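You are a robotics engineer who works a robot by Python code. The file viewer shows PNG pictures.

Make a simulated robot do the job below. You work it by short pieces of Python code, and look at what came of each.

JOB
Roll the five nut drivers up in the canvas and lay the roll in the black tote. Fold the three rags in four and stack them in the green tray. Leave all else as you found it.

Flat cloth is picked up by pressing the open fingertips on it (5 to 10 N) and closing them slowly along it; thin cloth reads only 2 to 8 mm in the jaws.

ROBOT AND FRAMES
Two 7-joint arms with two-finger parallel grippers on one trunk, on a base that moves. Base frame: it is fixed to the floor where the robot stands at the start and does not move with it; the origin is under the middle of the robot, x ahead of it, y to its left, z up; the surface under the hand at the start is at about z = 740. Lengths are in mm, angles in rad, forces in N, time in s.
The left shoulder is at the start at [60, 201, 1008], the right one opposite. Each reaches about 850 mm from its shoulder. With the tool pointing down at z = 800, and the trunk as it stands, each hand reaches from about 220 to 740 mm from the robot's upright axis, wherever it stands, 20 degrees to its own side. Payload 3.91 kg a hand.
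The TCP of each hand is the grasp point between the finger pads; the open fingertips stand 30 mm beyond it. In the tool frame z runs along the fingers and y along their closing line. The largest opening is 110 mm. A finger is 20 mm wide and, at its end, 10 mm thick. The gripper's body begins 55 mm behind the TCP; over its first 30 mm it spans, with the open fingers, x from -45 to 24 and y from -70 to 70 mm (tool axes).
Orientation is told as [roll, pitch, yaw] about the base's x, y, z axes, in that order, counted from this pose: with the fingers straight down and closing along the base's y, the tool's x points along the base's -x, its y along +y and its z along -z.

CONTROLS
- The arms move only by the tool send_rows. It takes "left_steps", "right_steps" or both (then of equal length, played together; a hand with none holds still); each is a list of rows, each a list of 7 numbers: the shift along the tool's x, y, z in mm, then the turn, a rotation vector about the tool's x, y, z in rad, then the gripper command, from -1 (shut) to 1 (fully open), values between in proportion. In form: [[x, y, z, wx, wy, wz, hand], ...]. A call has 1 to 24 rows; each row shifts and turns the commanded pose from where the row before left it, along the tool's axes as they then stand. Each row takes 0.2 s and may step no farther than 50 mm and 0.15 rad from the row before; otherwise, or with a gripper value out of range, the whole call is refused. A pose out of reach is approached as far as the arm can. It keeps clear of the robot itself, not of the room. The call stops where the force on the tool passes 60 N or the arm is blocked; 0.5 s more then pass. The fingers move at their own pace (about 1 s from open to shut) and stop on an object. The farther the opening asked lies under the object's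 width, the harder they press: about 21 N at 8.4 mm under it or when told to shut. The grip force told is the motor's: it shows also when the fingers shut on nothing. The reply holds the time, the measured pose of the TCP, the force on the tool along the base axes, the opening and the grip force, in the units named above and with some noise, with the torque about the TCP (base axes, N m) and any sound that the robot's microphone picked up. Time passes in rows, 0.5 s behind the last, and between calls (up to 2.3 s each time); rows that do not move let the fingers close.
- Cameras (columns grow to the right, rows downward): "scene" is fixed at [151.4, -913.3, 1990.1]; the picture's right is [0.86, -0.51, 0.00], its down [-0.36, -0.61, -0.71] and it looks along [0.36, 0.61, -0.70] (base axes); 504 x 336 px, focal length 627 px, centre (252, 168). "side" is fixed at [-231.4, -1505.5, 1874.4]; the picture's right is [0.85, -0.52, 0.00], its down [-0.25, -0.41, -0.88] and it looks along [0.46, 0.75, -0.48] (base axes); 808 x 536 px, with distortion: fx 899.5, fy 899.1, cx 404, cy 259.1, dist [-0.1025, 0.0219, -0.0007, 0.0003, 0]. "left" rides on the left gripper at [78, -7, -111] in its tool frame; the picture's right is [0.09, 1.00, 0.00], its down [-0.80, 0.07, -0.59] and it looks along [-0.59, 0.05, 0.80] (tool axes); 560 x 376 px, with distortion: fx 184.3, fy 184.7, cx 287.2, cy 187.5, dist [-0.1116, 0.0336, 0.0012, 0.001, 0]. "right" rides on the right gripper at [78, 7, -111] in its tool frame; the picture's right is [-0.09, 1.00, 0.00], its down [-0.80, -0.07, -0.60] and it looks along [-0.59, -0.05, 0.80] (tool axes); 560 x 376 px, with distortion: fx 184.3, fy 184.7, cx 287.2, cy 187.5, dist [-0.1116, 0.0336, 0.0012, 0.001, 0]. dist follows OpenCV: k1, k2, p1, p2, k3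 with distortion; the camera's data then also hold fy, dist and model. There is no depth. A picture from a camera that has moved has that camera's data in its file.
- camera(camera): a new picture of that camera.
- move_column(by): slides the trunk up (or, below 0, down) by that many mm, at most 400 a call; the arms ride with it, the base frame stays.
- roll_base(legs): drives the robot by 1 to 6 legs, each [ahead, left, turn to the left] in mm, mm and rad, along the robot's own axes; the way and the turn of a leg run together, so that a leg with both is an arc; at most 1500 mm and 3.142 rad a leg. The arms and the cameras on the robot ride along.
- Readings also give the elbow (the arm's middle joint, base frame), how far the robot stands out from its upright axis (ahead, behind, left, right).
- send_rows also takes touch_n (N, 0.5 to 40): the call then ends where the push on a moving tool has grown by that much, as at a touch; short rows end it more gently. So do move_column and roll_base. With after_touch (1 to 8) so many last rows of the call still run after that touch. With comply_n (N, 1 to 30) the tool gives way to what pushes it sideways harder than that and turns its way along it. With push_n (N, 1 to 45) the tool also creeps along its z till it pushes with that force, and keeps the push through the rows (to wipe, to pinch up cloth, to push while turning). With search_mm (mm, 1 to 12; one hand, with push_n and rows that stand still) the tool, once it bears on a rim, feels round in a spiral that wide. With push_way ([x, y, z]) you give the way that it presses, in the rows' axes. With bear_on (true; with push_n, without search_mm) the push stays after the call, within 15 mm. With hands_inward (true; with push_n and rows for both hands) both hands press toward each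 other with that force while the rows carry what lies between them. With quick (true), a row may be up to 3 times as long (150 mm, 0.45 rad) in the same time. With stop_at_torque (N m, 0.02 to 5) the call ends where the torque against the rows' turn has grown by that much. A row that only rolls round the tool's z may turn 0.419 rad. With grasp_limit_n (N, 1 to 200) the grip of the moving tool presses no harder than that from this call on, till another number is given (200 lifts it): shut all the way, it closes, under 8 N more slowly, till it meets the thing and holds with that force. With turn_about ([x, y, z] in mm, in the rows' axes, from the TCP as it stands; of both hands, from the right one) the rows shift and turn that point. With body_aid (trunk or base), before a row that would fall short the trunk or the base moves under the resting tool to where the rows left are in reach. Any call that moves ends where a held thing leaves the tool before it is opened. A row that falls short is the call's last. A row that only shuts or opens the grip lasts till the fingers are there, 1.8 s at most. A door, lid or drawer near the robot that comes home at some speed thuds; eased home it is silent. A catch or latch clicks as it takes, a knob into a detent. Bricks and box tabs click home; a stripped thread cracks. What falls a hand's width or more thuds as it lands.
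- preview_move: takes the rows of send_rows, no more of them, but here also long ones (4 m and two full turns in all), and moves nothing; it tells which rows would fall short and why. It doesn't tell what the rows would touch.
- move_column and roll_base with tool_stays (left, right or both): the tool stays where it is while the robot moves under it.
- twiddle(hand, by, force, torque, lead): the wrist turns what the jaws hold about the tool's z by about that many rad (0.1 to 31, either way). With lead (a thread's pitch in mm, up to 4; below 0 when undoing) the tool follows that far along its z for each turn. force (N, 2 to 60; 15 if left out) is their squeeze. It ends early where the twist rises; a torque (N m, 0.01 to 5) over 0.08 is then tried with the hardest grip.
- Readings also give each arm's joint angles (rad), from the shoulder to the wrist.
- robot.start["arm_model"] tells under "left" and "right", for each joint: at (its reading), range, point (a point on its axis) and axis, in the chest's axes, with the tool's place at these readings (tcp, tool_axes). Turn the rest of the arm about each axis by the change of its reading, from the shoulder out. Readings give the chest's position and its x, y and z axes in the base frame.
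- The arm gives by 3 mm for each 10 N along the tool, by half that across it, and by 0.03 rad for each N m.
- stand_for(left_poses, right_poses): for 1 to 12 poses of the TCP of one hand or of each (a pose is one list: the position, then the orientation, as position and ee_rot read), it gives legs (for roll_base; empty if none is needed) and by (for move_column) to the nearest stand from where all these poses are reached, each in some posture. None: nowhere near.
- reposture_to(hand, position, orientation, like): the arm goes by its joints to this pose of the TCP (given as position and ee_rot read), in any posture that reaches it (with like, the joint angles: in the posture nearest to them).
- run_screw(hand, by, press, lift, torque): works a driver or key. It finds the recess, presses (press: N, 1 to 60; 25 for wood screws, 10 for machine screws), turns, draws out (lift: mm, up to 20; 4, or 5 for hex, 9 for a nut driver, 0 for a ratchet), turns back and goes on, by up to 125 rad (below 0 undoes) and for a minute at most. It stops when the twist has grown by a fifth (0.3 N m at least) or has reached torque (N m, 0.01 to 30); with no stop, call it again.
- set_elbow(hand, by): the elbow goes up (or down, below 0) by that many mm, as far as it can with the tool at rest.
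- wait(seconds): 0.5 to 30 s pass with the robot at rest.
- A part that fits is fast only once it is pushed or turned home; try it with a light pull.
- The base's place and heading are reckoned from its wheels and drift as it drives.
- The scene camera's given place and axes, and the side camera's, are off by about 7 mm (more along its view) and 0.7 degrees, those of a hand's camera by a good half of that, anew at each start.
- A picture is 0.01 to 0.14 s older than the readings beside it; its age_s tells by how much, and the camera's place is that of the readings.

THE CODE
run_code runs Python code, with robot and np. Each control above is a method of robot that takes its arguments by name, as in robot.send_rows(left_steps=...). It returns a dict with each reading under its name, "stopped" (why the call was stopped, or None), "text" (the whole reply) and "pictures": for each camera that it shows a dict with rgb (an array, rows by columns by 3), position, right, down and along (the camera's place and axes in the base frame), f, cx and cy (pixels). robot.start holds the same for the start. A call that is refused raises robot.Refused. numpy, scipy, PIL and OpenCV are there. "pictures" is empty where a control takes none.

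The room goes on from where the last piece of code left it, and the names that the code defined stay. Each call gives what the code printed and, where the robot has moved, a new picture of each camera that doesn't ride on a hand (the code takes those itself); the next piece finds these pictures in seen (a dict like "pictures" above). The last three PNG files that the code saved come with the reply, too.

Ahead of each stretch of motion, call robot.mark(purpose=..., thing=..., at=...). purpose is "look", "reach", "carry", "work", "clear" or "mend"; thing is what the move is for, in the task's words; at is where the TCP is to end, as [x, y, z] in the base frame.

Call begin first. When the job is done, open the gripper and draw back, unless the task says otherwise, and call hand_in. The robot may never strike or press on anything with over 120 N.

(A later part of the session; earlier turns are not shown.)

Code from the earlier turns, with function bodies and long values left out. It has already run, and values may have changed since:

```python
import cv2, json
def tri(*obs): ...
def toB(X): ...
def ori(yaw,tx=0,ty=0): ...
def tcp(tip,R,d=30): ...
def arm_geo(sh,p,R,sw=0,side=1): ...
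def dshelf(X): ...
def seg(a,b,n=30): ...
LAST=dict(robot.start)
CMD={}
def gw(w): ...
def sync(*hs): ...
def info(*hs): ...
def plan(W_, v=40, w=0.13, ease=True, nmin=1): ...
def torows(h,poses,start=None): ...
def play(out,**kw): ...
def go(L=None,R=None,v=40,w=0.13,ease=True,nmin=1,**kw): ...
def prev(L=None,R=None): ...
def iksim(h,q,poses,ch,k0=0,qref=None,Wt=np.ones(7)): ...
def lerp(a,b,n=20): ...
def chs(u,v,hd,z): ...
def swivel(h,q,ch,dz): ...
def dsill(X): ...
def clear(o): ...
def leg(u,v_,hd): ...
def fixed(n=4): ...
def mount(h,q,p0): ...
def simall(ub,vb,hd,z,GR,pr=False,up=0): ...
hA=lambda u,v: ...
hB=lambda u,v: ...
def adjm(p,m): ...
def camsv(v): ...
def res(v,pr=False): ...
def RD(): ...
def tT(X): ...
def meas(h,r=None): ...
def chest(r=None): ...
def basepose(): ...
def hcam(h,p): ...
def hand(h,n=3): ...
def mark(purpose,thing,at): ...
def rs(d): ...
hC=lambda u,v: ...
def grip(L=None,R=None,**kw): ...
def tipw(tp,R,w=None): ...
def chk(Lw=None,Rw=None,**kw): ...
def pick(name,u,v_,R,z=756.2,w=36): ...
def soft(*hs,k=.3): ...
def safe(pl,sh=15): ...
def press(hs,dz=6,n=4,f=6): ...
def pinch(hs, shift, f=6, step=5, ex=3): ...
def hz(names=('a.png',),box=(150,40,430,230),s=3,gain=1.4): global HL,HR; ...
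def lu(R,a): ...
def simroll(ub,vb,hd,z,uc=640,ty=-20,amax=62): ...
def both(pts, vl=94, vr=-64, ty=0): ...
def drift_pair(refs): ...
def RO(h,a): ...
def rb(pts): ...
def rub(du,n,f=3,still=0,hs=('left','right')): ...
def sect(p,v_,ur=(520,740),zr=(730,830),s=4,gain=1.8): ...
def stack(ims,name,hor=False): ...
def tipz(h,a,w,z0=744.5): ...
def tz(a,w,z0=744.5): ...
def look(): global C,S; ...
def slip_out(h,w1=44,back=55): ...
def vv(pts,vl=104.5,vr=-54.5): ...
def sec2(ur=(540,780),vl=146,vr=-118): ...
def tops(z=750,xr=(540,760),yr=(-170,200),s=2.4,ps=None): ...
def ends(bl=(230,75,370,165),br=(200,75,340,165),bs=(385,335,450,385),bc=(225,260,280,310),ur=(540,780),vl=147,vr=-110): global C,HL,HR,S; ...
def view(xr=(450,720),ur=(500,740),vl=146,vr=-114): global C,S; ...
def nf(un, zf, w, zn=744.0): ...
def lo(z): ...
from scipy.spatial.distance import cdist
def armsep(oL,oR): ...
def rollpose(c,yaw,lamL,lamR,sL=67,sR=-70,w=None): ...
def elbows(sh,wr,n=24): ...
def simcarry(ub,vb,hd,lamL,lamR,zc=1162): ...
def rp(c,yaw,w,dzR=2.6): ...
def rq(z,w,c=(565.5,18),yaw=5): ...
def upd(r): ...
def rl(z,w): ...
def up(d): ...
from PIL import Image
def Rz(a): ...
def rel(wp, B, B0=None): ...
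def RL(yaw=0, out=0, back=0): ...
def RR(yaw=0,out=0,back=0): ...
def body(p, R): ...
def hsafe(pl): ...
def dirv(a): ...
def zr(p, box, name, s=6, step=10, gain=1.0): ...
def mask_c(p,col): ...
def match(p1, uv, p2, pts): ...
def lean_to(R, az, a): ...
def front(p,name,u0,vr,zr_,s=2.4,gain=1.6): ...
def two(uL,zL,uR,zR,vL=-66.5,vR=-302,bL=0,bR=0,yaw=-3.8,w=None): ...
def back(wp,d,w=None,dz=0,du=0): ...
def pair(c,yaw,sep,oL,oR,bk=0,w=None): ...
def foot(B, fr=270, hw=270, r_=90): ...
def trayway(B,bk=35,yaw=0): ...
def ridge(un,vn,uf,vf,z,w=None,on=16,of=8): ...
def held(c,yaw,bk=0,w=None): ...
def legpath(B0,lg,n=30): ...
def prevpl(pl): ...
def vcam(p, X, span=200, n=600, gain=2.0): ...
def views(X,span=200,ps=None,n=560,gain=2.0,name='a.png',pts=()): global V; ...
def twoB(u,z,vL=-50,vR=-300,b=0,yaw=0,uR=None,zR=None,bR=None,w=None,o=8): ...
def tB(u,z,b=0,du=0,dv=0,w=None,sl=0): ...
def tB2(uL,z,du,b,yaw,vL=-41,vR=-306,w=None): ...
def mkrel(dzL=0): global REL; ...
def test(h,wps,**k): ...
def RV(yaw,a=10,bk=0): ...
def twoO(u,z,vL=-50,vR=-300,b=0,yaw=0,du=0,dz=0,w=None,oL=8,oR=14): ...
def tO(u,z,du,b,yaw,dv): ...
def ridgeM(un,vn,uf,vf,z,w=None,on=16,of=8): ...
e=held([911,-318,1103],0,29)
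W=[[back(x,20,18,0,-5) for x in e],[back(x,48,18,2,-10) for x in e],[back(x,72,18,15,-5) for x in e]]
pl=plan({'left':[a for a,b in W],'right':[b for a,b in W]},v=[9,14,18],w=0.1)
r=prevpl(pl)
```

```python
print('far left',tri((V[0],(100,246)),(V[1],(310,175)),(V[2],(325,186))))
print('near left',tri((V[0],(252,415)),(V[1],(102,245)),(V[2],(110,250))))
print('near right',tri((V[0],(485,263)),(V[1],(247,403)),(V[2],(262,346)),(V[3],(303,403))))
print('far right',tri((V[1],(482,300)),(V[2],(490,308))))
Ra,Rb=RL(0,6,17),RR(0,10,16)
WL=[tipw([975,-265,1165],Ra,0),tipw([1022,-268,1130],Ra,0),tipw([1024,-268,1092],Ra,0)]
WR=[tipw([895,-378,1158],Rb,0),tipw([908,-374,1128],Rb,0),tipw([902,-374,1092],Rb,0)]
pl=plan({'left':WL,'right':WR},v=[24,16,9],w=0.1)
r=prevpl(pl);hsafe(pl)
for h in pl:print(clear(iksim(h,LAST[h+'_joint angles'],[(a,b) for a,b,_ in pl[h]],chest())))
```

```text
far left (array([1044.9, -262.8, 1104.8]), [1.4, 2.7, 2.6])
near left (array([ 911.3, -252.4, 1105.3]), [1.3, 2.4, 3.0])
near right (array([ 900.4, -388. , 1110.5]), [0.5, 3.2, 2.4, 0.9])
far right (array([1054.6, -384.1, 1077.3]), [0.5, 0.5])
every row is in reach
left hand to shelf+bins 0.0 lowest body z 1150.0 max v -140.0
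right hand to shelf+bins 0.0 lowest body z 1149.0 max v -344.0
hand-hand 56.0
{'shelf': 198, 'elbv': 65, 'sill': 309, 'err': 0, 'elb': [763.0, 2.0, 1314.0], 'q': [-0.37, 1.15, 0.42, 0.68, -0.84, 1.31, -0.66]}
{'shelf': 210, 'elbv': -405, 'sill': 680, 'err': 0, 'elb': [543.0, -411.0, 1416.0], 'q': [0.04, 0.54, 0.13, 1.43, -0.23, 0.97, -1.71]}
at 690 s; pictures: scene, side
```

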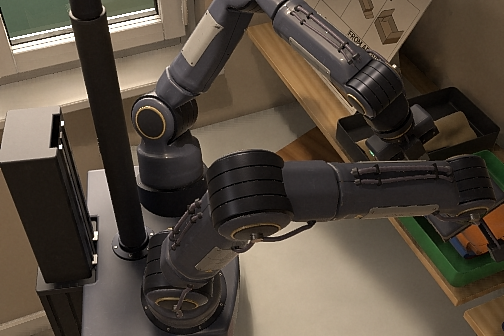

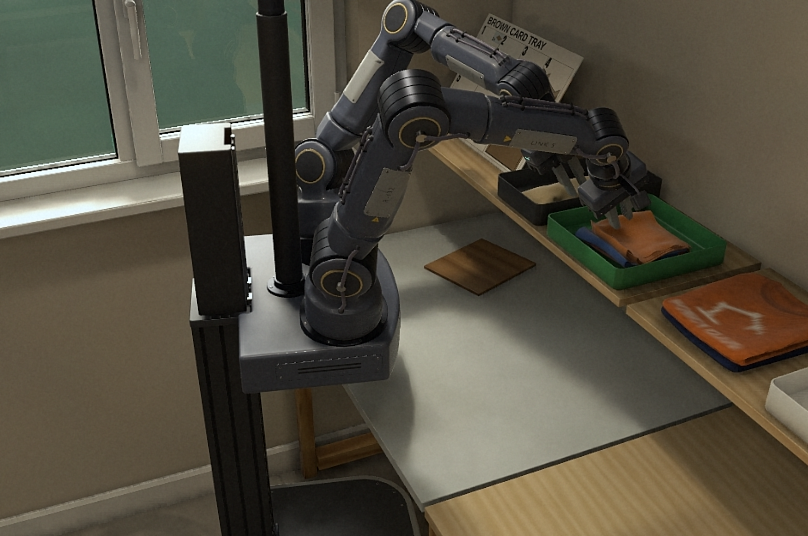

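```python
mark('work','orange rag',WL[-1][0])
play(pl)
press(['left','right'],dz=7,n=4,f=6)
info()
WL=[tipw([1020,-268,1122],Ra,0),tipw([880,-240,1195],RL(0,10,24),20)]
WR=[tipw([901,-374,1122],Rb,0),tipw([860,-400,1190],RR(0,12,24),20)]
pl=plan({'left':WL,'right':WR},v=[14,28],w=0.1)
r=prevpl(pl)
assert 'every row' in r['text']
mark('clear','orange rag',WL[-1][0])
play(pl)
info()
S,C=fixed(4)
HL=hand('left',4);HR=hand('right',4)
views([970,-320,1095],280)
tops(1094,(840,1100),(-450,-190),1.9)
```

```text
left tcp [1018.7 -265.7 1111.1] tip [1027.5 -268.8 1082.6] err [0. 0. 0.] 0.2 F [-1.   0.5  4.2] w 0.0 gf 14.1 elb [ 764.    2. 1311.] q [-0.36  1.16  0.43  0.69 -0.86  1.3  -0.65]
right tcp [ 895.7 -378.3 1111.5] tip [ 903.8 -373.  1083.1] err [0. 0. 0.] 0.1 F [-0.2 -0.6  2.5] w 0.0 gf 16.2 elb [ 545. -407. 1416.] q [ 0.02  0.54  0.09  1.44 -0.2   0.95 -1.73]
t 694.7 stopped None {}
every row is in reach
left tcp [ 868.3 -234.9 1220.9] tip [ 880.4 -240.1 1193.9] err [ 0.4 -0.1 -1.1] 0.1 F [ 0.  -0.2  0.8] w 20.9 gf 0.0 elb [ 677.   94. 1429.] q [-0.44  0.64  0.48  1.36 -0.85  1.2  -0.3 ]
right tcp [ 848.8 -405.9 1216.4] tip [ 860.6 -399.7 1189.5] err [ 0.7  0.3 -0.4] 0.4 F [0.2 0.1 0.1] w 20.9 gf 0.1 elb [ 460. -404. 1448.] q [ 0.1   0.27  0.14  1.48 -0.09  1.06 -1.85]
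t 697.6 stopped None {}
at 698 s; pictures: scene, side, a.png, b.png
```

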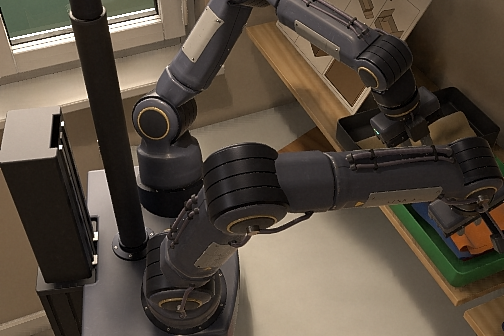

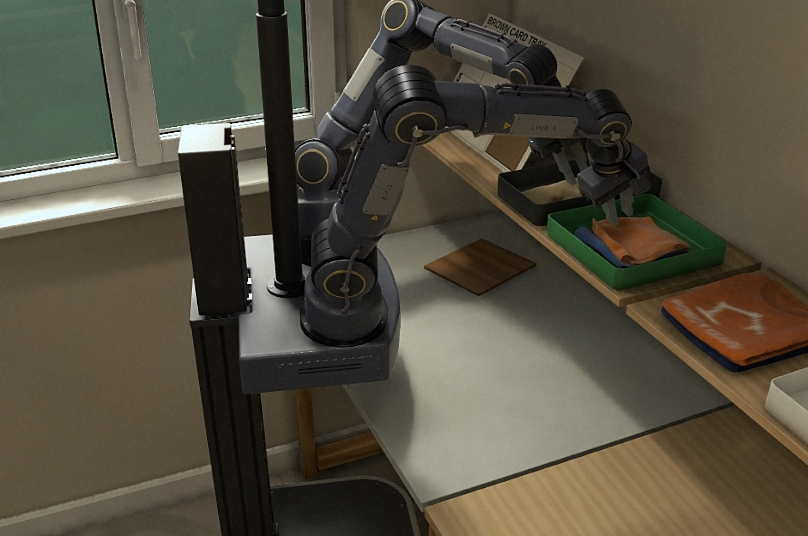

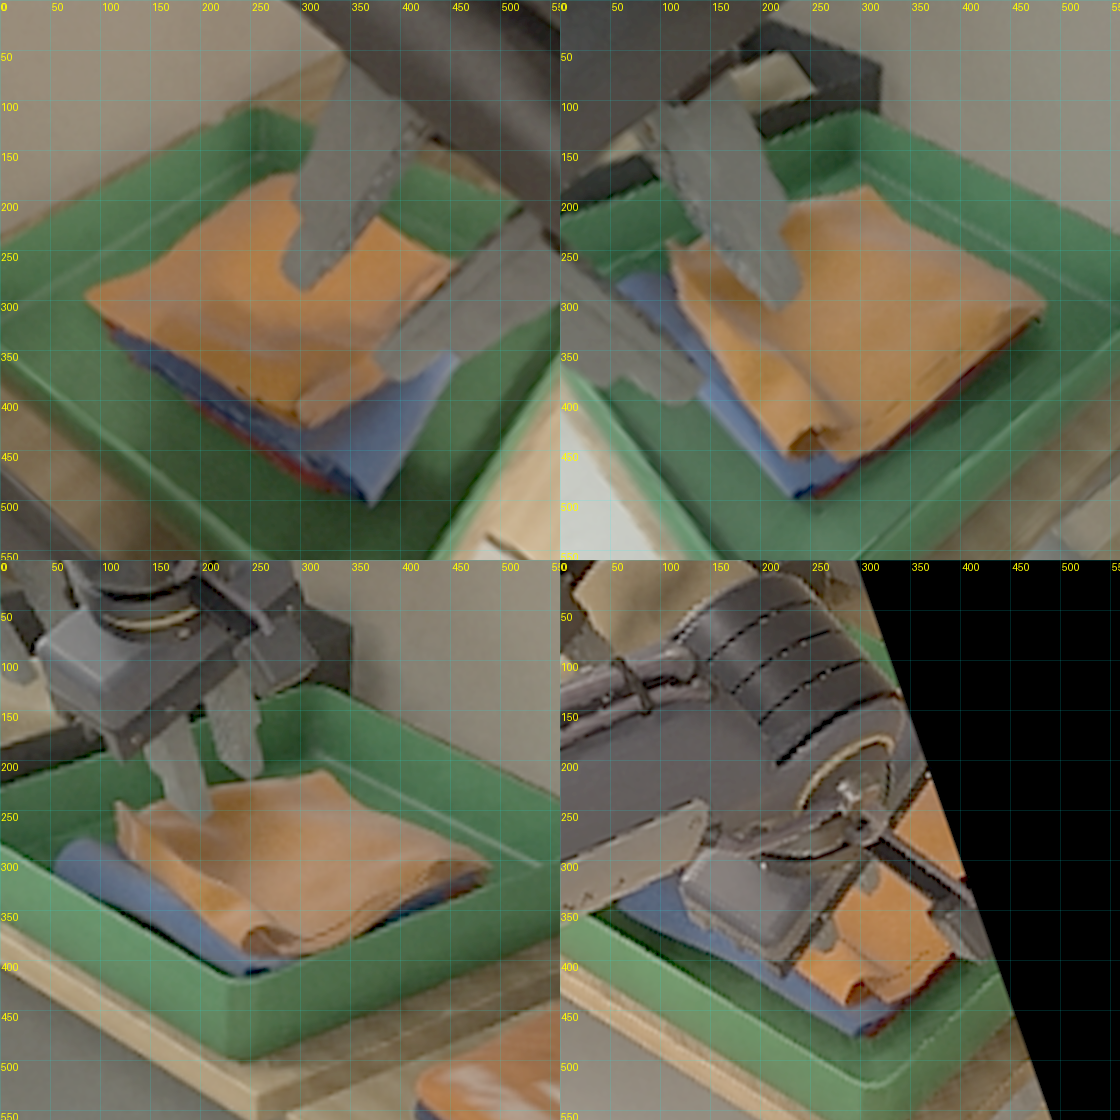

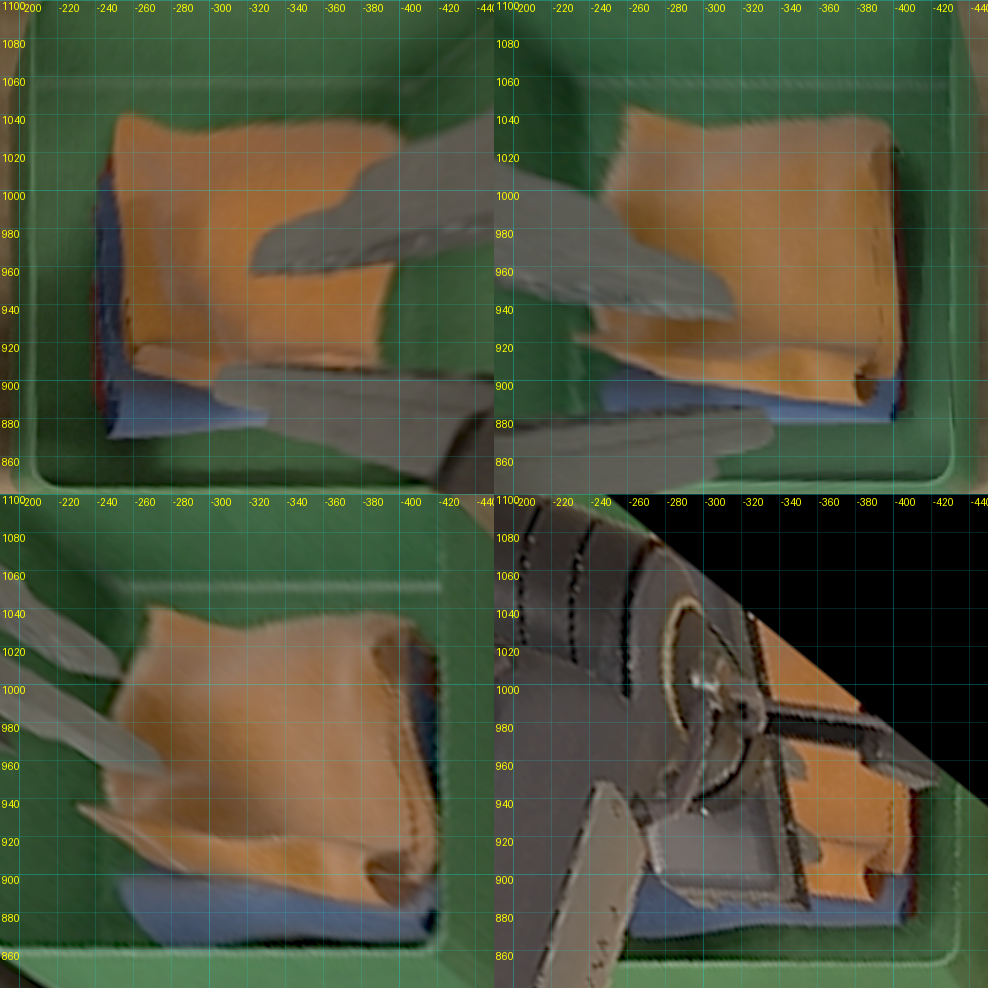

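```python
print('near left',tri((V[0],(300,403)),(V[1],(110,240)),(V[2],(120,241))))
print('far left',tri((V[0],(85,297)),(V[1],(308,186)),(V[2],(327,210))))
print('near right',tri((V[1],(245,428)),(V[2],(258,365)),(V[3],(298,420))))
print('left mid',match(V[0],(200,345),V[2],[(140,240),(200,225),(260,218),(327,210)]))
views([920,-265,1100],120,ps=(HL,HR,S),n=560)
```

```text
near left (array([ 913. , -258.3, 1111. ]), [3.1, 1.7, 3.1])
far left (array([1049.7, -257.4, 1086.4]), [3.3, 3.0, 3.4])
near right (array([ 900.4, -384.6, 1097.4]), [3.4, 1.9, 1.7])
left mid (array([ 965.5, -258.8, 1103.6]), [0.3, 0.3])
at 698 s; pictures: a.png
```

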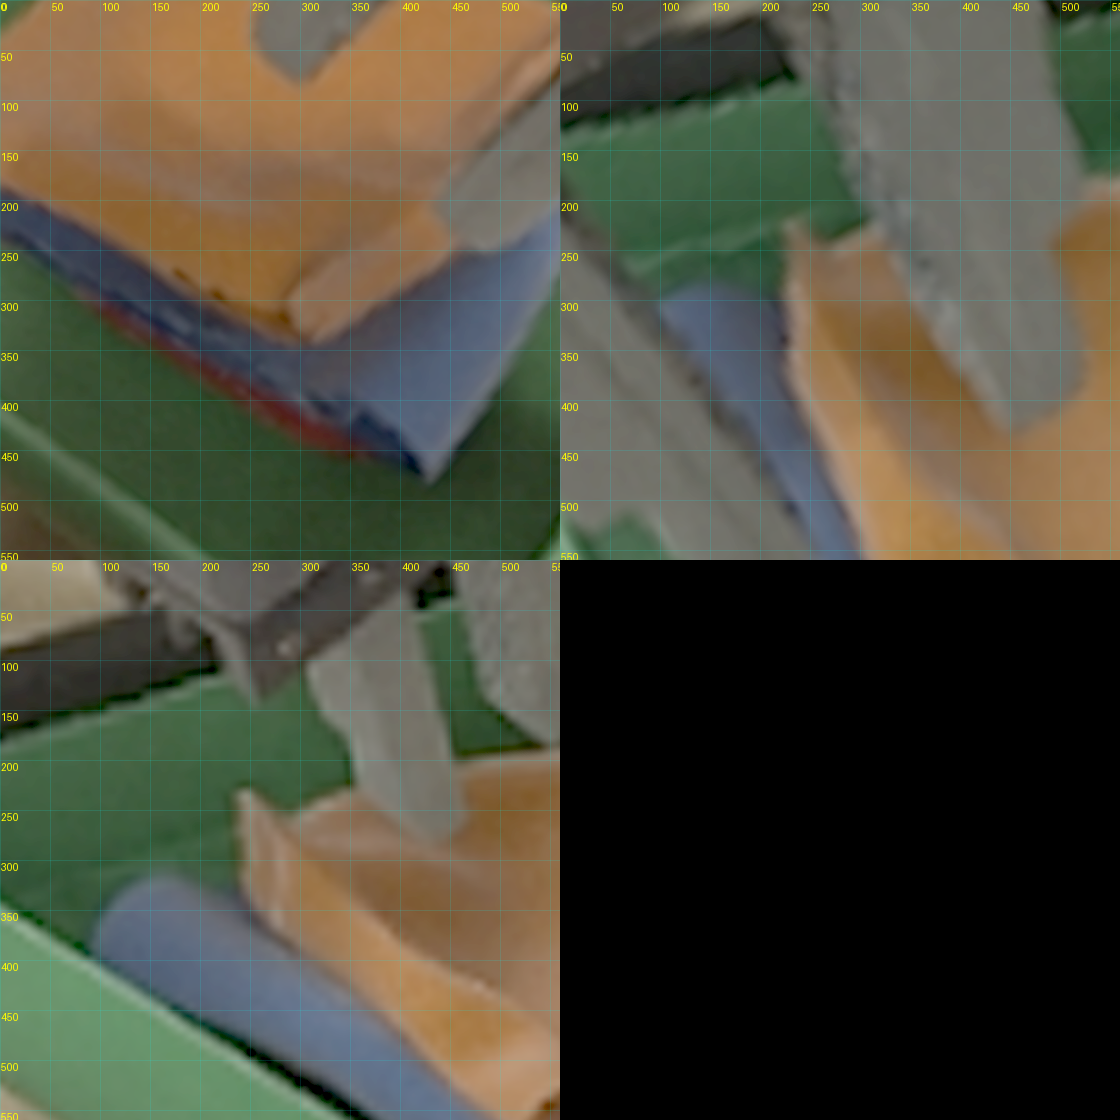

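```python
Ra=RL(0,8,8)
WL=[tipw([925,-262,1140],Ra,0),tipw([926,-265,1112],Ra,0),tipw([913,-265,1092],Ra,0)]
pl=plan({'left':WL},v=[18,12,7],w=0.1)
r=prevpl(pl)
print(min(cdist(body(*x[:2]),body(*CMD['right'])).min() for x in pl['left']))
assert 'every row' in r['text']
mark('work','orange rag',WL[-1][0])
play(pl)
press(['left'],dz=7,n=4,f=6)
info('left')
WL=[tipw([913,-265,1125],Ra,0),tipw([840,-190,1215],RL(0,10,14),40),tipw([745,-90,1235],RL(-10,10,6),100)]
WR=[tipw([855,-402,1194],RR(0,12,23),24),tipw([790,-405,1225],RR(-5,10,14),55),tipw([700,-385,1235],RR(-12,10,6),100)]
pl=plan({'left':WL,'right':WR},v=[14,30,30],w=0.1)
r=prevpl(pl)
for h in pl:print(clear(iksim(h,LAST[h+'_joint angles'],[(a,b) for a,b,_ in pl[h]],chest())))
assert 'every row' in r['text']
mark('clear','orange rag',WL[-1][0])
play(pl)
info()
S,C=fixed(6)
HL=hand('left',4);HR=hand('right',4)
views([970,-320,1095],280)
views([970,-85,1095],320,name='b.png')
```

```text
every row is in reach
102.2271480515006
left tcp [ 910.4 -262.6 1111.6] tip [ 914.5 -266.6 1082.2] err [0. 0. 0.] 0.2 F [-0.5  0.1  4.9] w 0.0 gf 16.9 elb [ 743.   43. 1361.] q [-0.35  0.96  0.46  1.11 -0.72  1.24 -0.46]
t 701.7 stopped None {}
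every row is in reach
{'shelf': 215, 'elbv': 222, 'sill': 308, 'err': 0, 'elb': [568.0, 222.0, 1461.0], 'q': [-0.1, 0.14, 0.65, 1.7, -0.3, 1.38, -0.73]}
{'shelf': 304, 'elbv': -375, 'sill': 679, 'err': 0, 'elb': [359.0, -375.0, 1462.0], 'q': [0.03, -0.04, 0.12, 1.64, -0.18, 1.47, -1.52]}
left tcp [ 743.4  -84.  1262.3] tip [ 745.6  -89.8 1233. ] err [ 0.5  0.3 -2.1] 0.3 F [-0.2 -0.1  0.8] w 99.4 gf 0.0 elb [ 563.  222. 1462.] q [-0.13  0.13  0.61  1.71 -0.29  1.37 -0.74]
right tcp [ 696.2 -388.5 1263.7] tip [ 700.3 -384.  1234.3] err [ 0.3  0.9 -0.7] 0.1 F [ 0.2 -0.1  0. ] w 100.3 gf 0.2 elb [ 357. -374. 1462.] q [ 0.04 -0.05  0.13  1.64 -0.18  1.47 -1.52]
t 705.2 stopped None {}
at 705 s; pictures: scene, side, a.png, b.png
```

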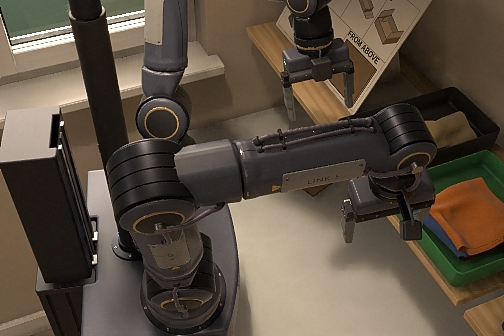

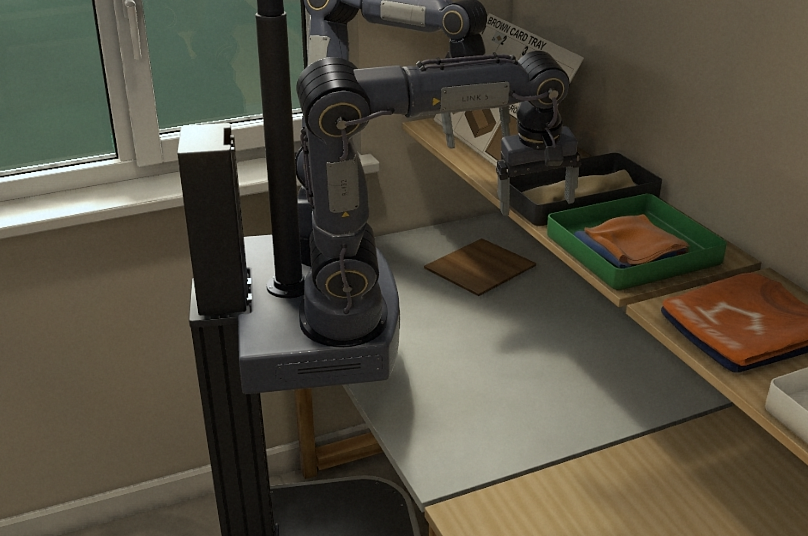

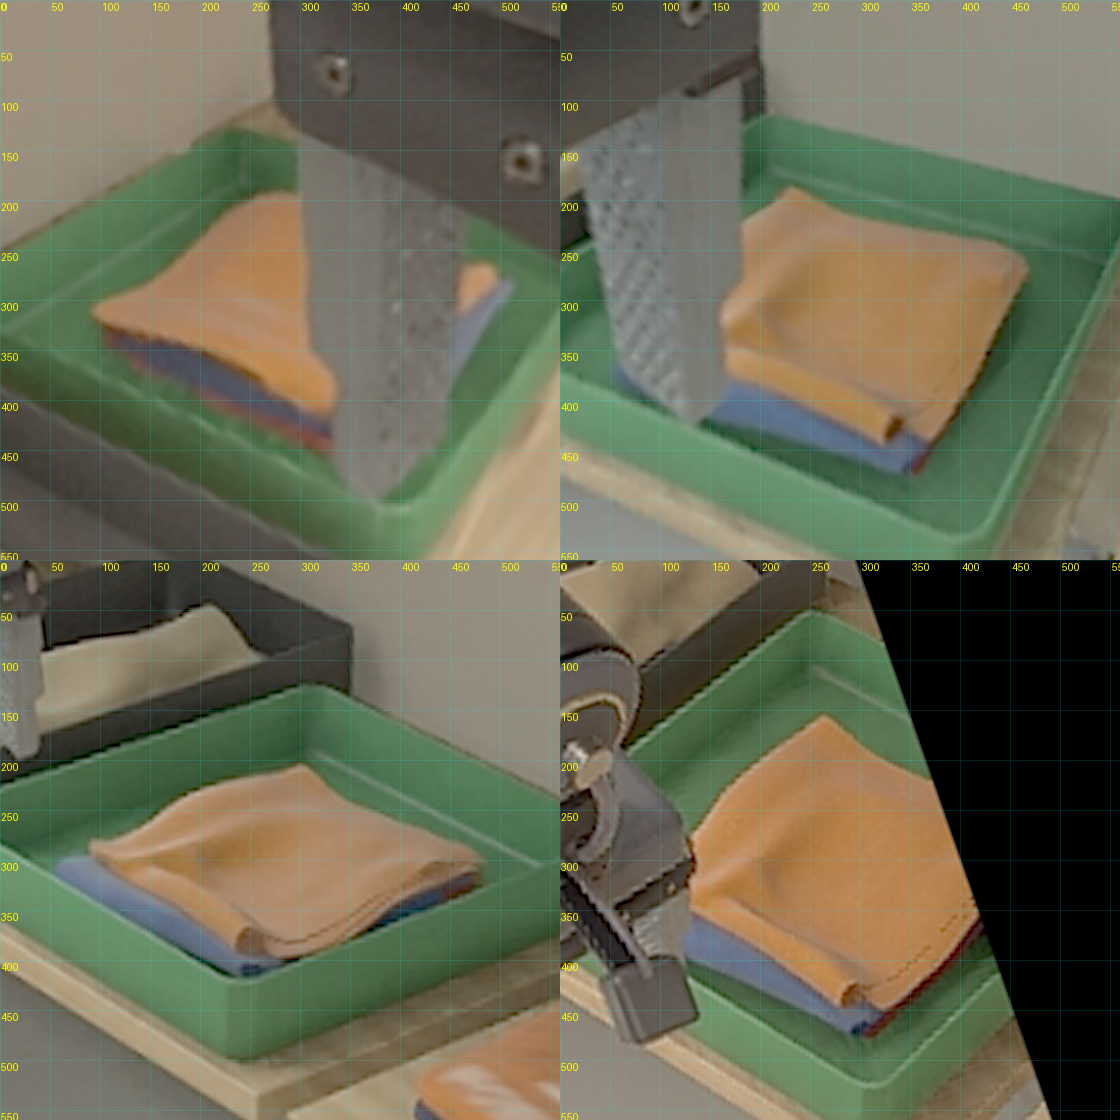

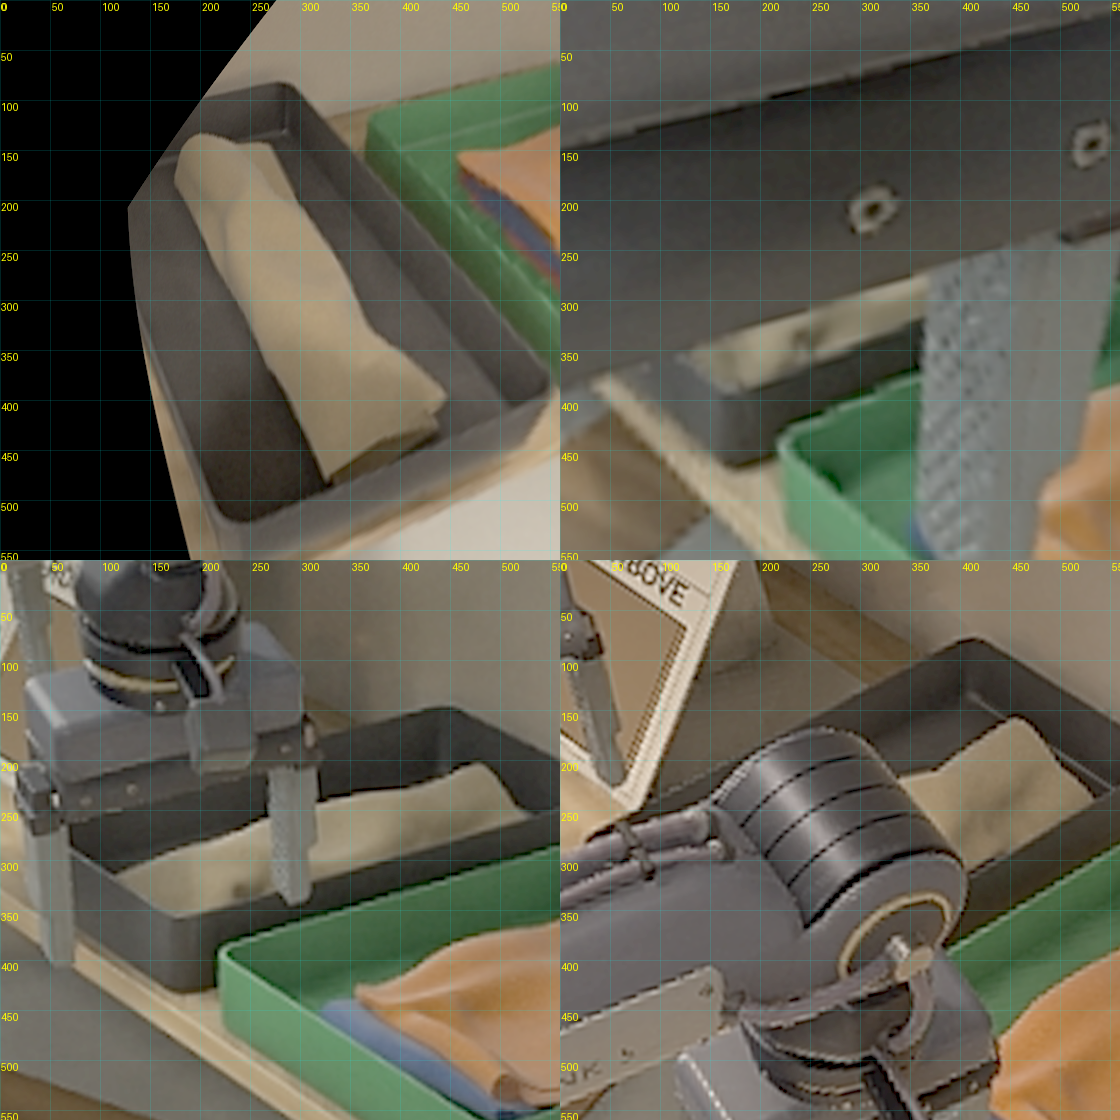

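```python
s0=robot.start['pictures']
print(list(s0))
a=s0['side']['rgb'];b=robot.camera(camera='side')['pictures']['side']['rgb']
I=Image.new('RGB',(1240,2*700))
for i,x in enumerate((a,b)):
    x=(255*(x/255.)**(1/1.4)).astype(np.uint8)
    I.paste(Image.fromarray(x[0:440,388:808]).resize((620,650),Image.BICUBIC),(i*620,0))
d=np.abs(cv2.GaussianBlur(a,(3,3),0).astype(int)-cv2.GaussianBlur(b,(3,3),0).astype(int)).max(2)
I.paste(Image.fromarray(np.clip(d*4,0,255).astype(np.uint8)).resize((1054,700)).convert('RGB'),(0,680))
I.save('a.png')
tops(1094,(840,1100),(-450,-190),2.2,ps=(HR,C))
```

```text
['scene', 'right', 'left', 'side']
at 705 s; pictures: a.png, b.png
```

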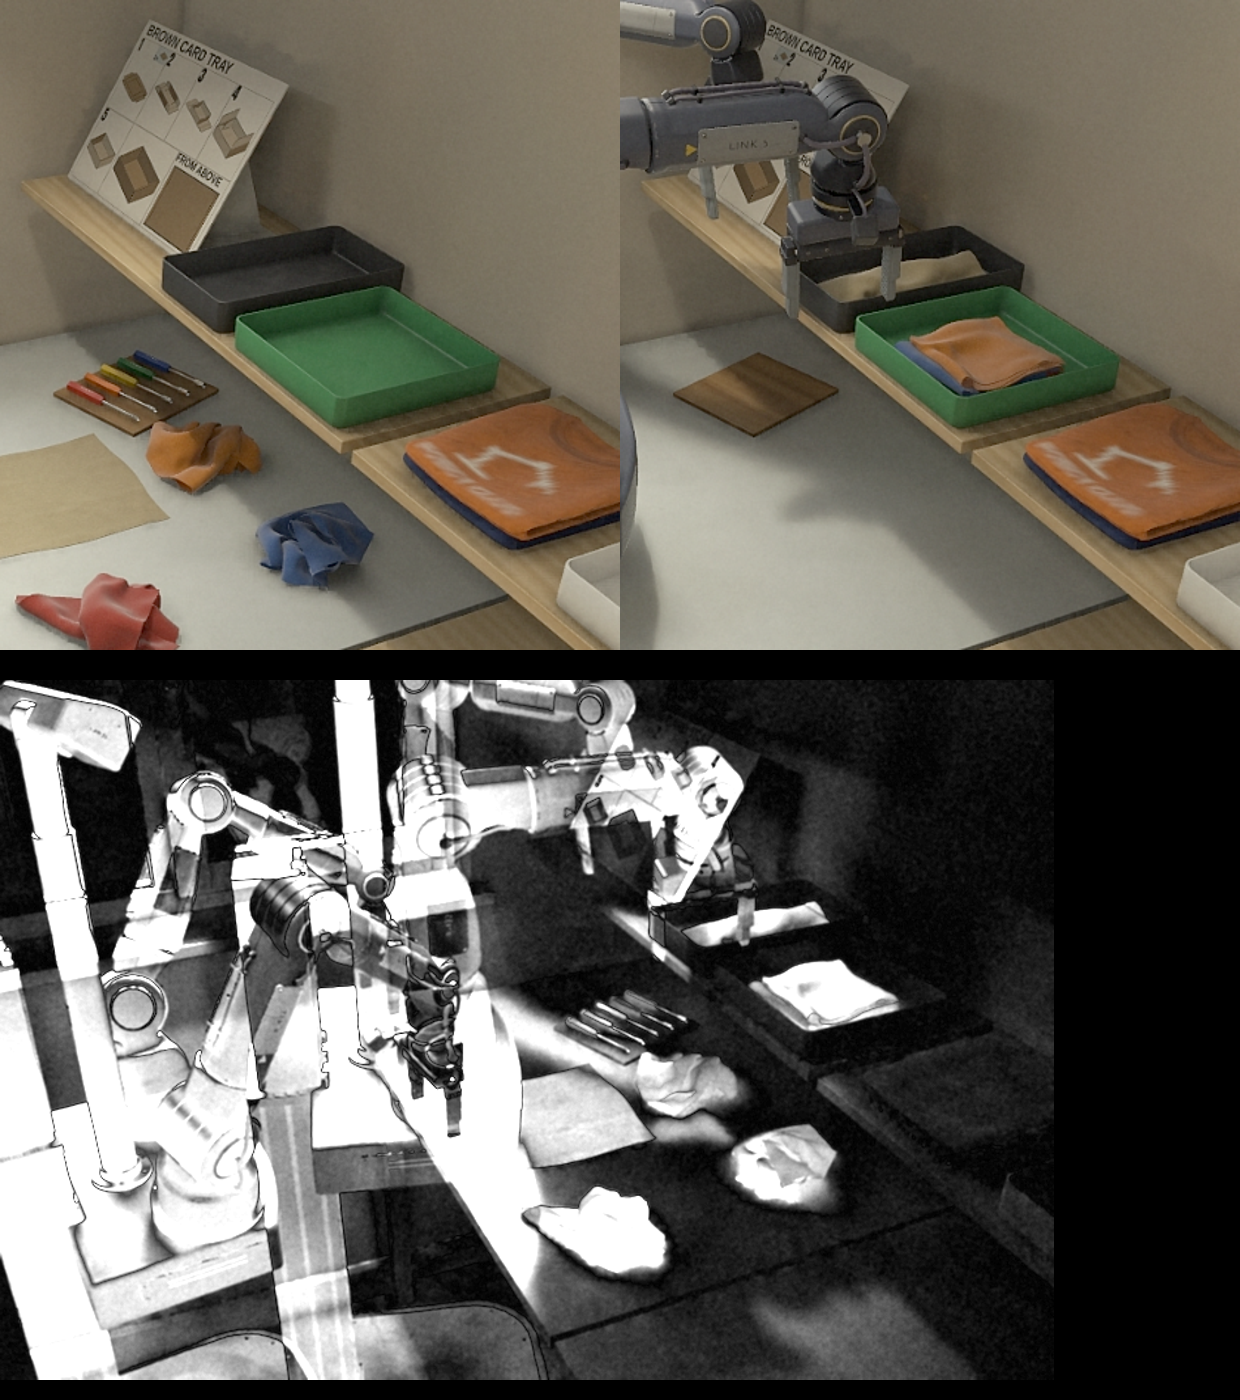

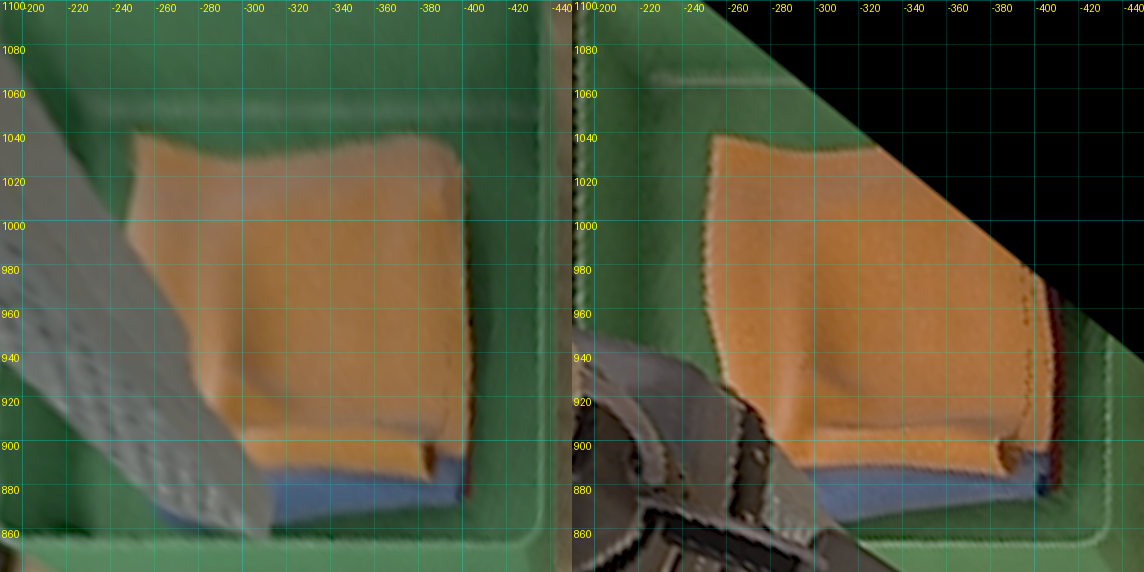

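Request:
hand_in()

```text
Handed in.
```

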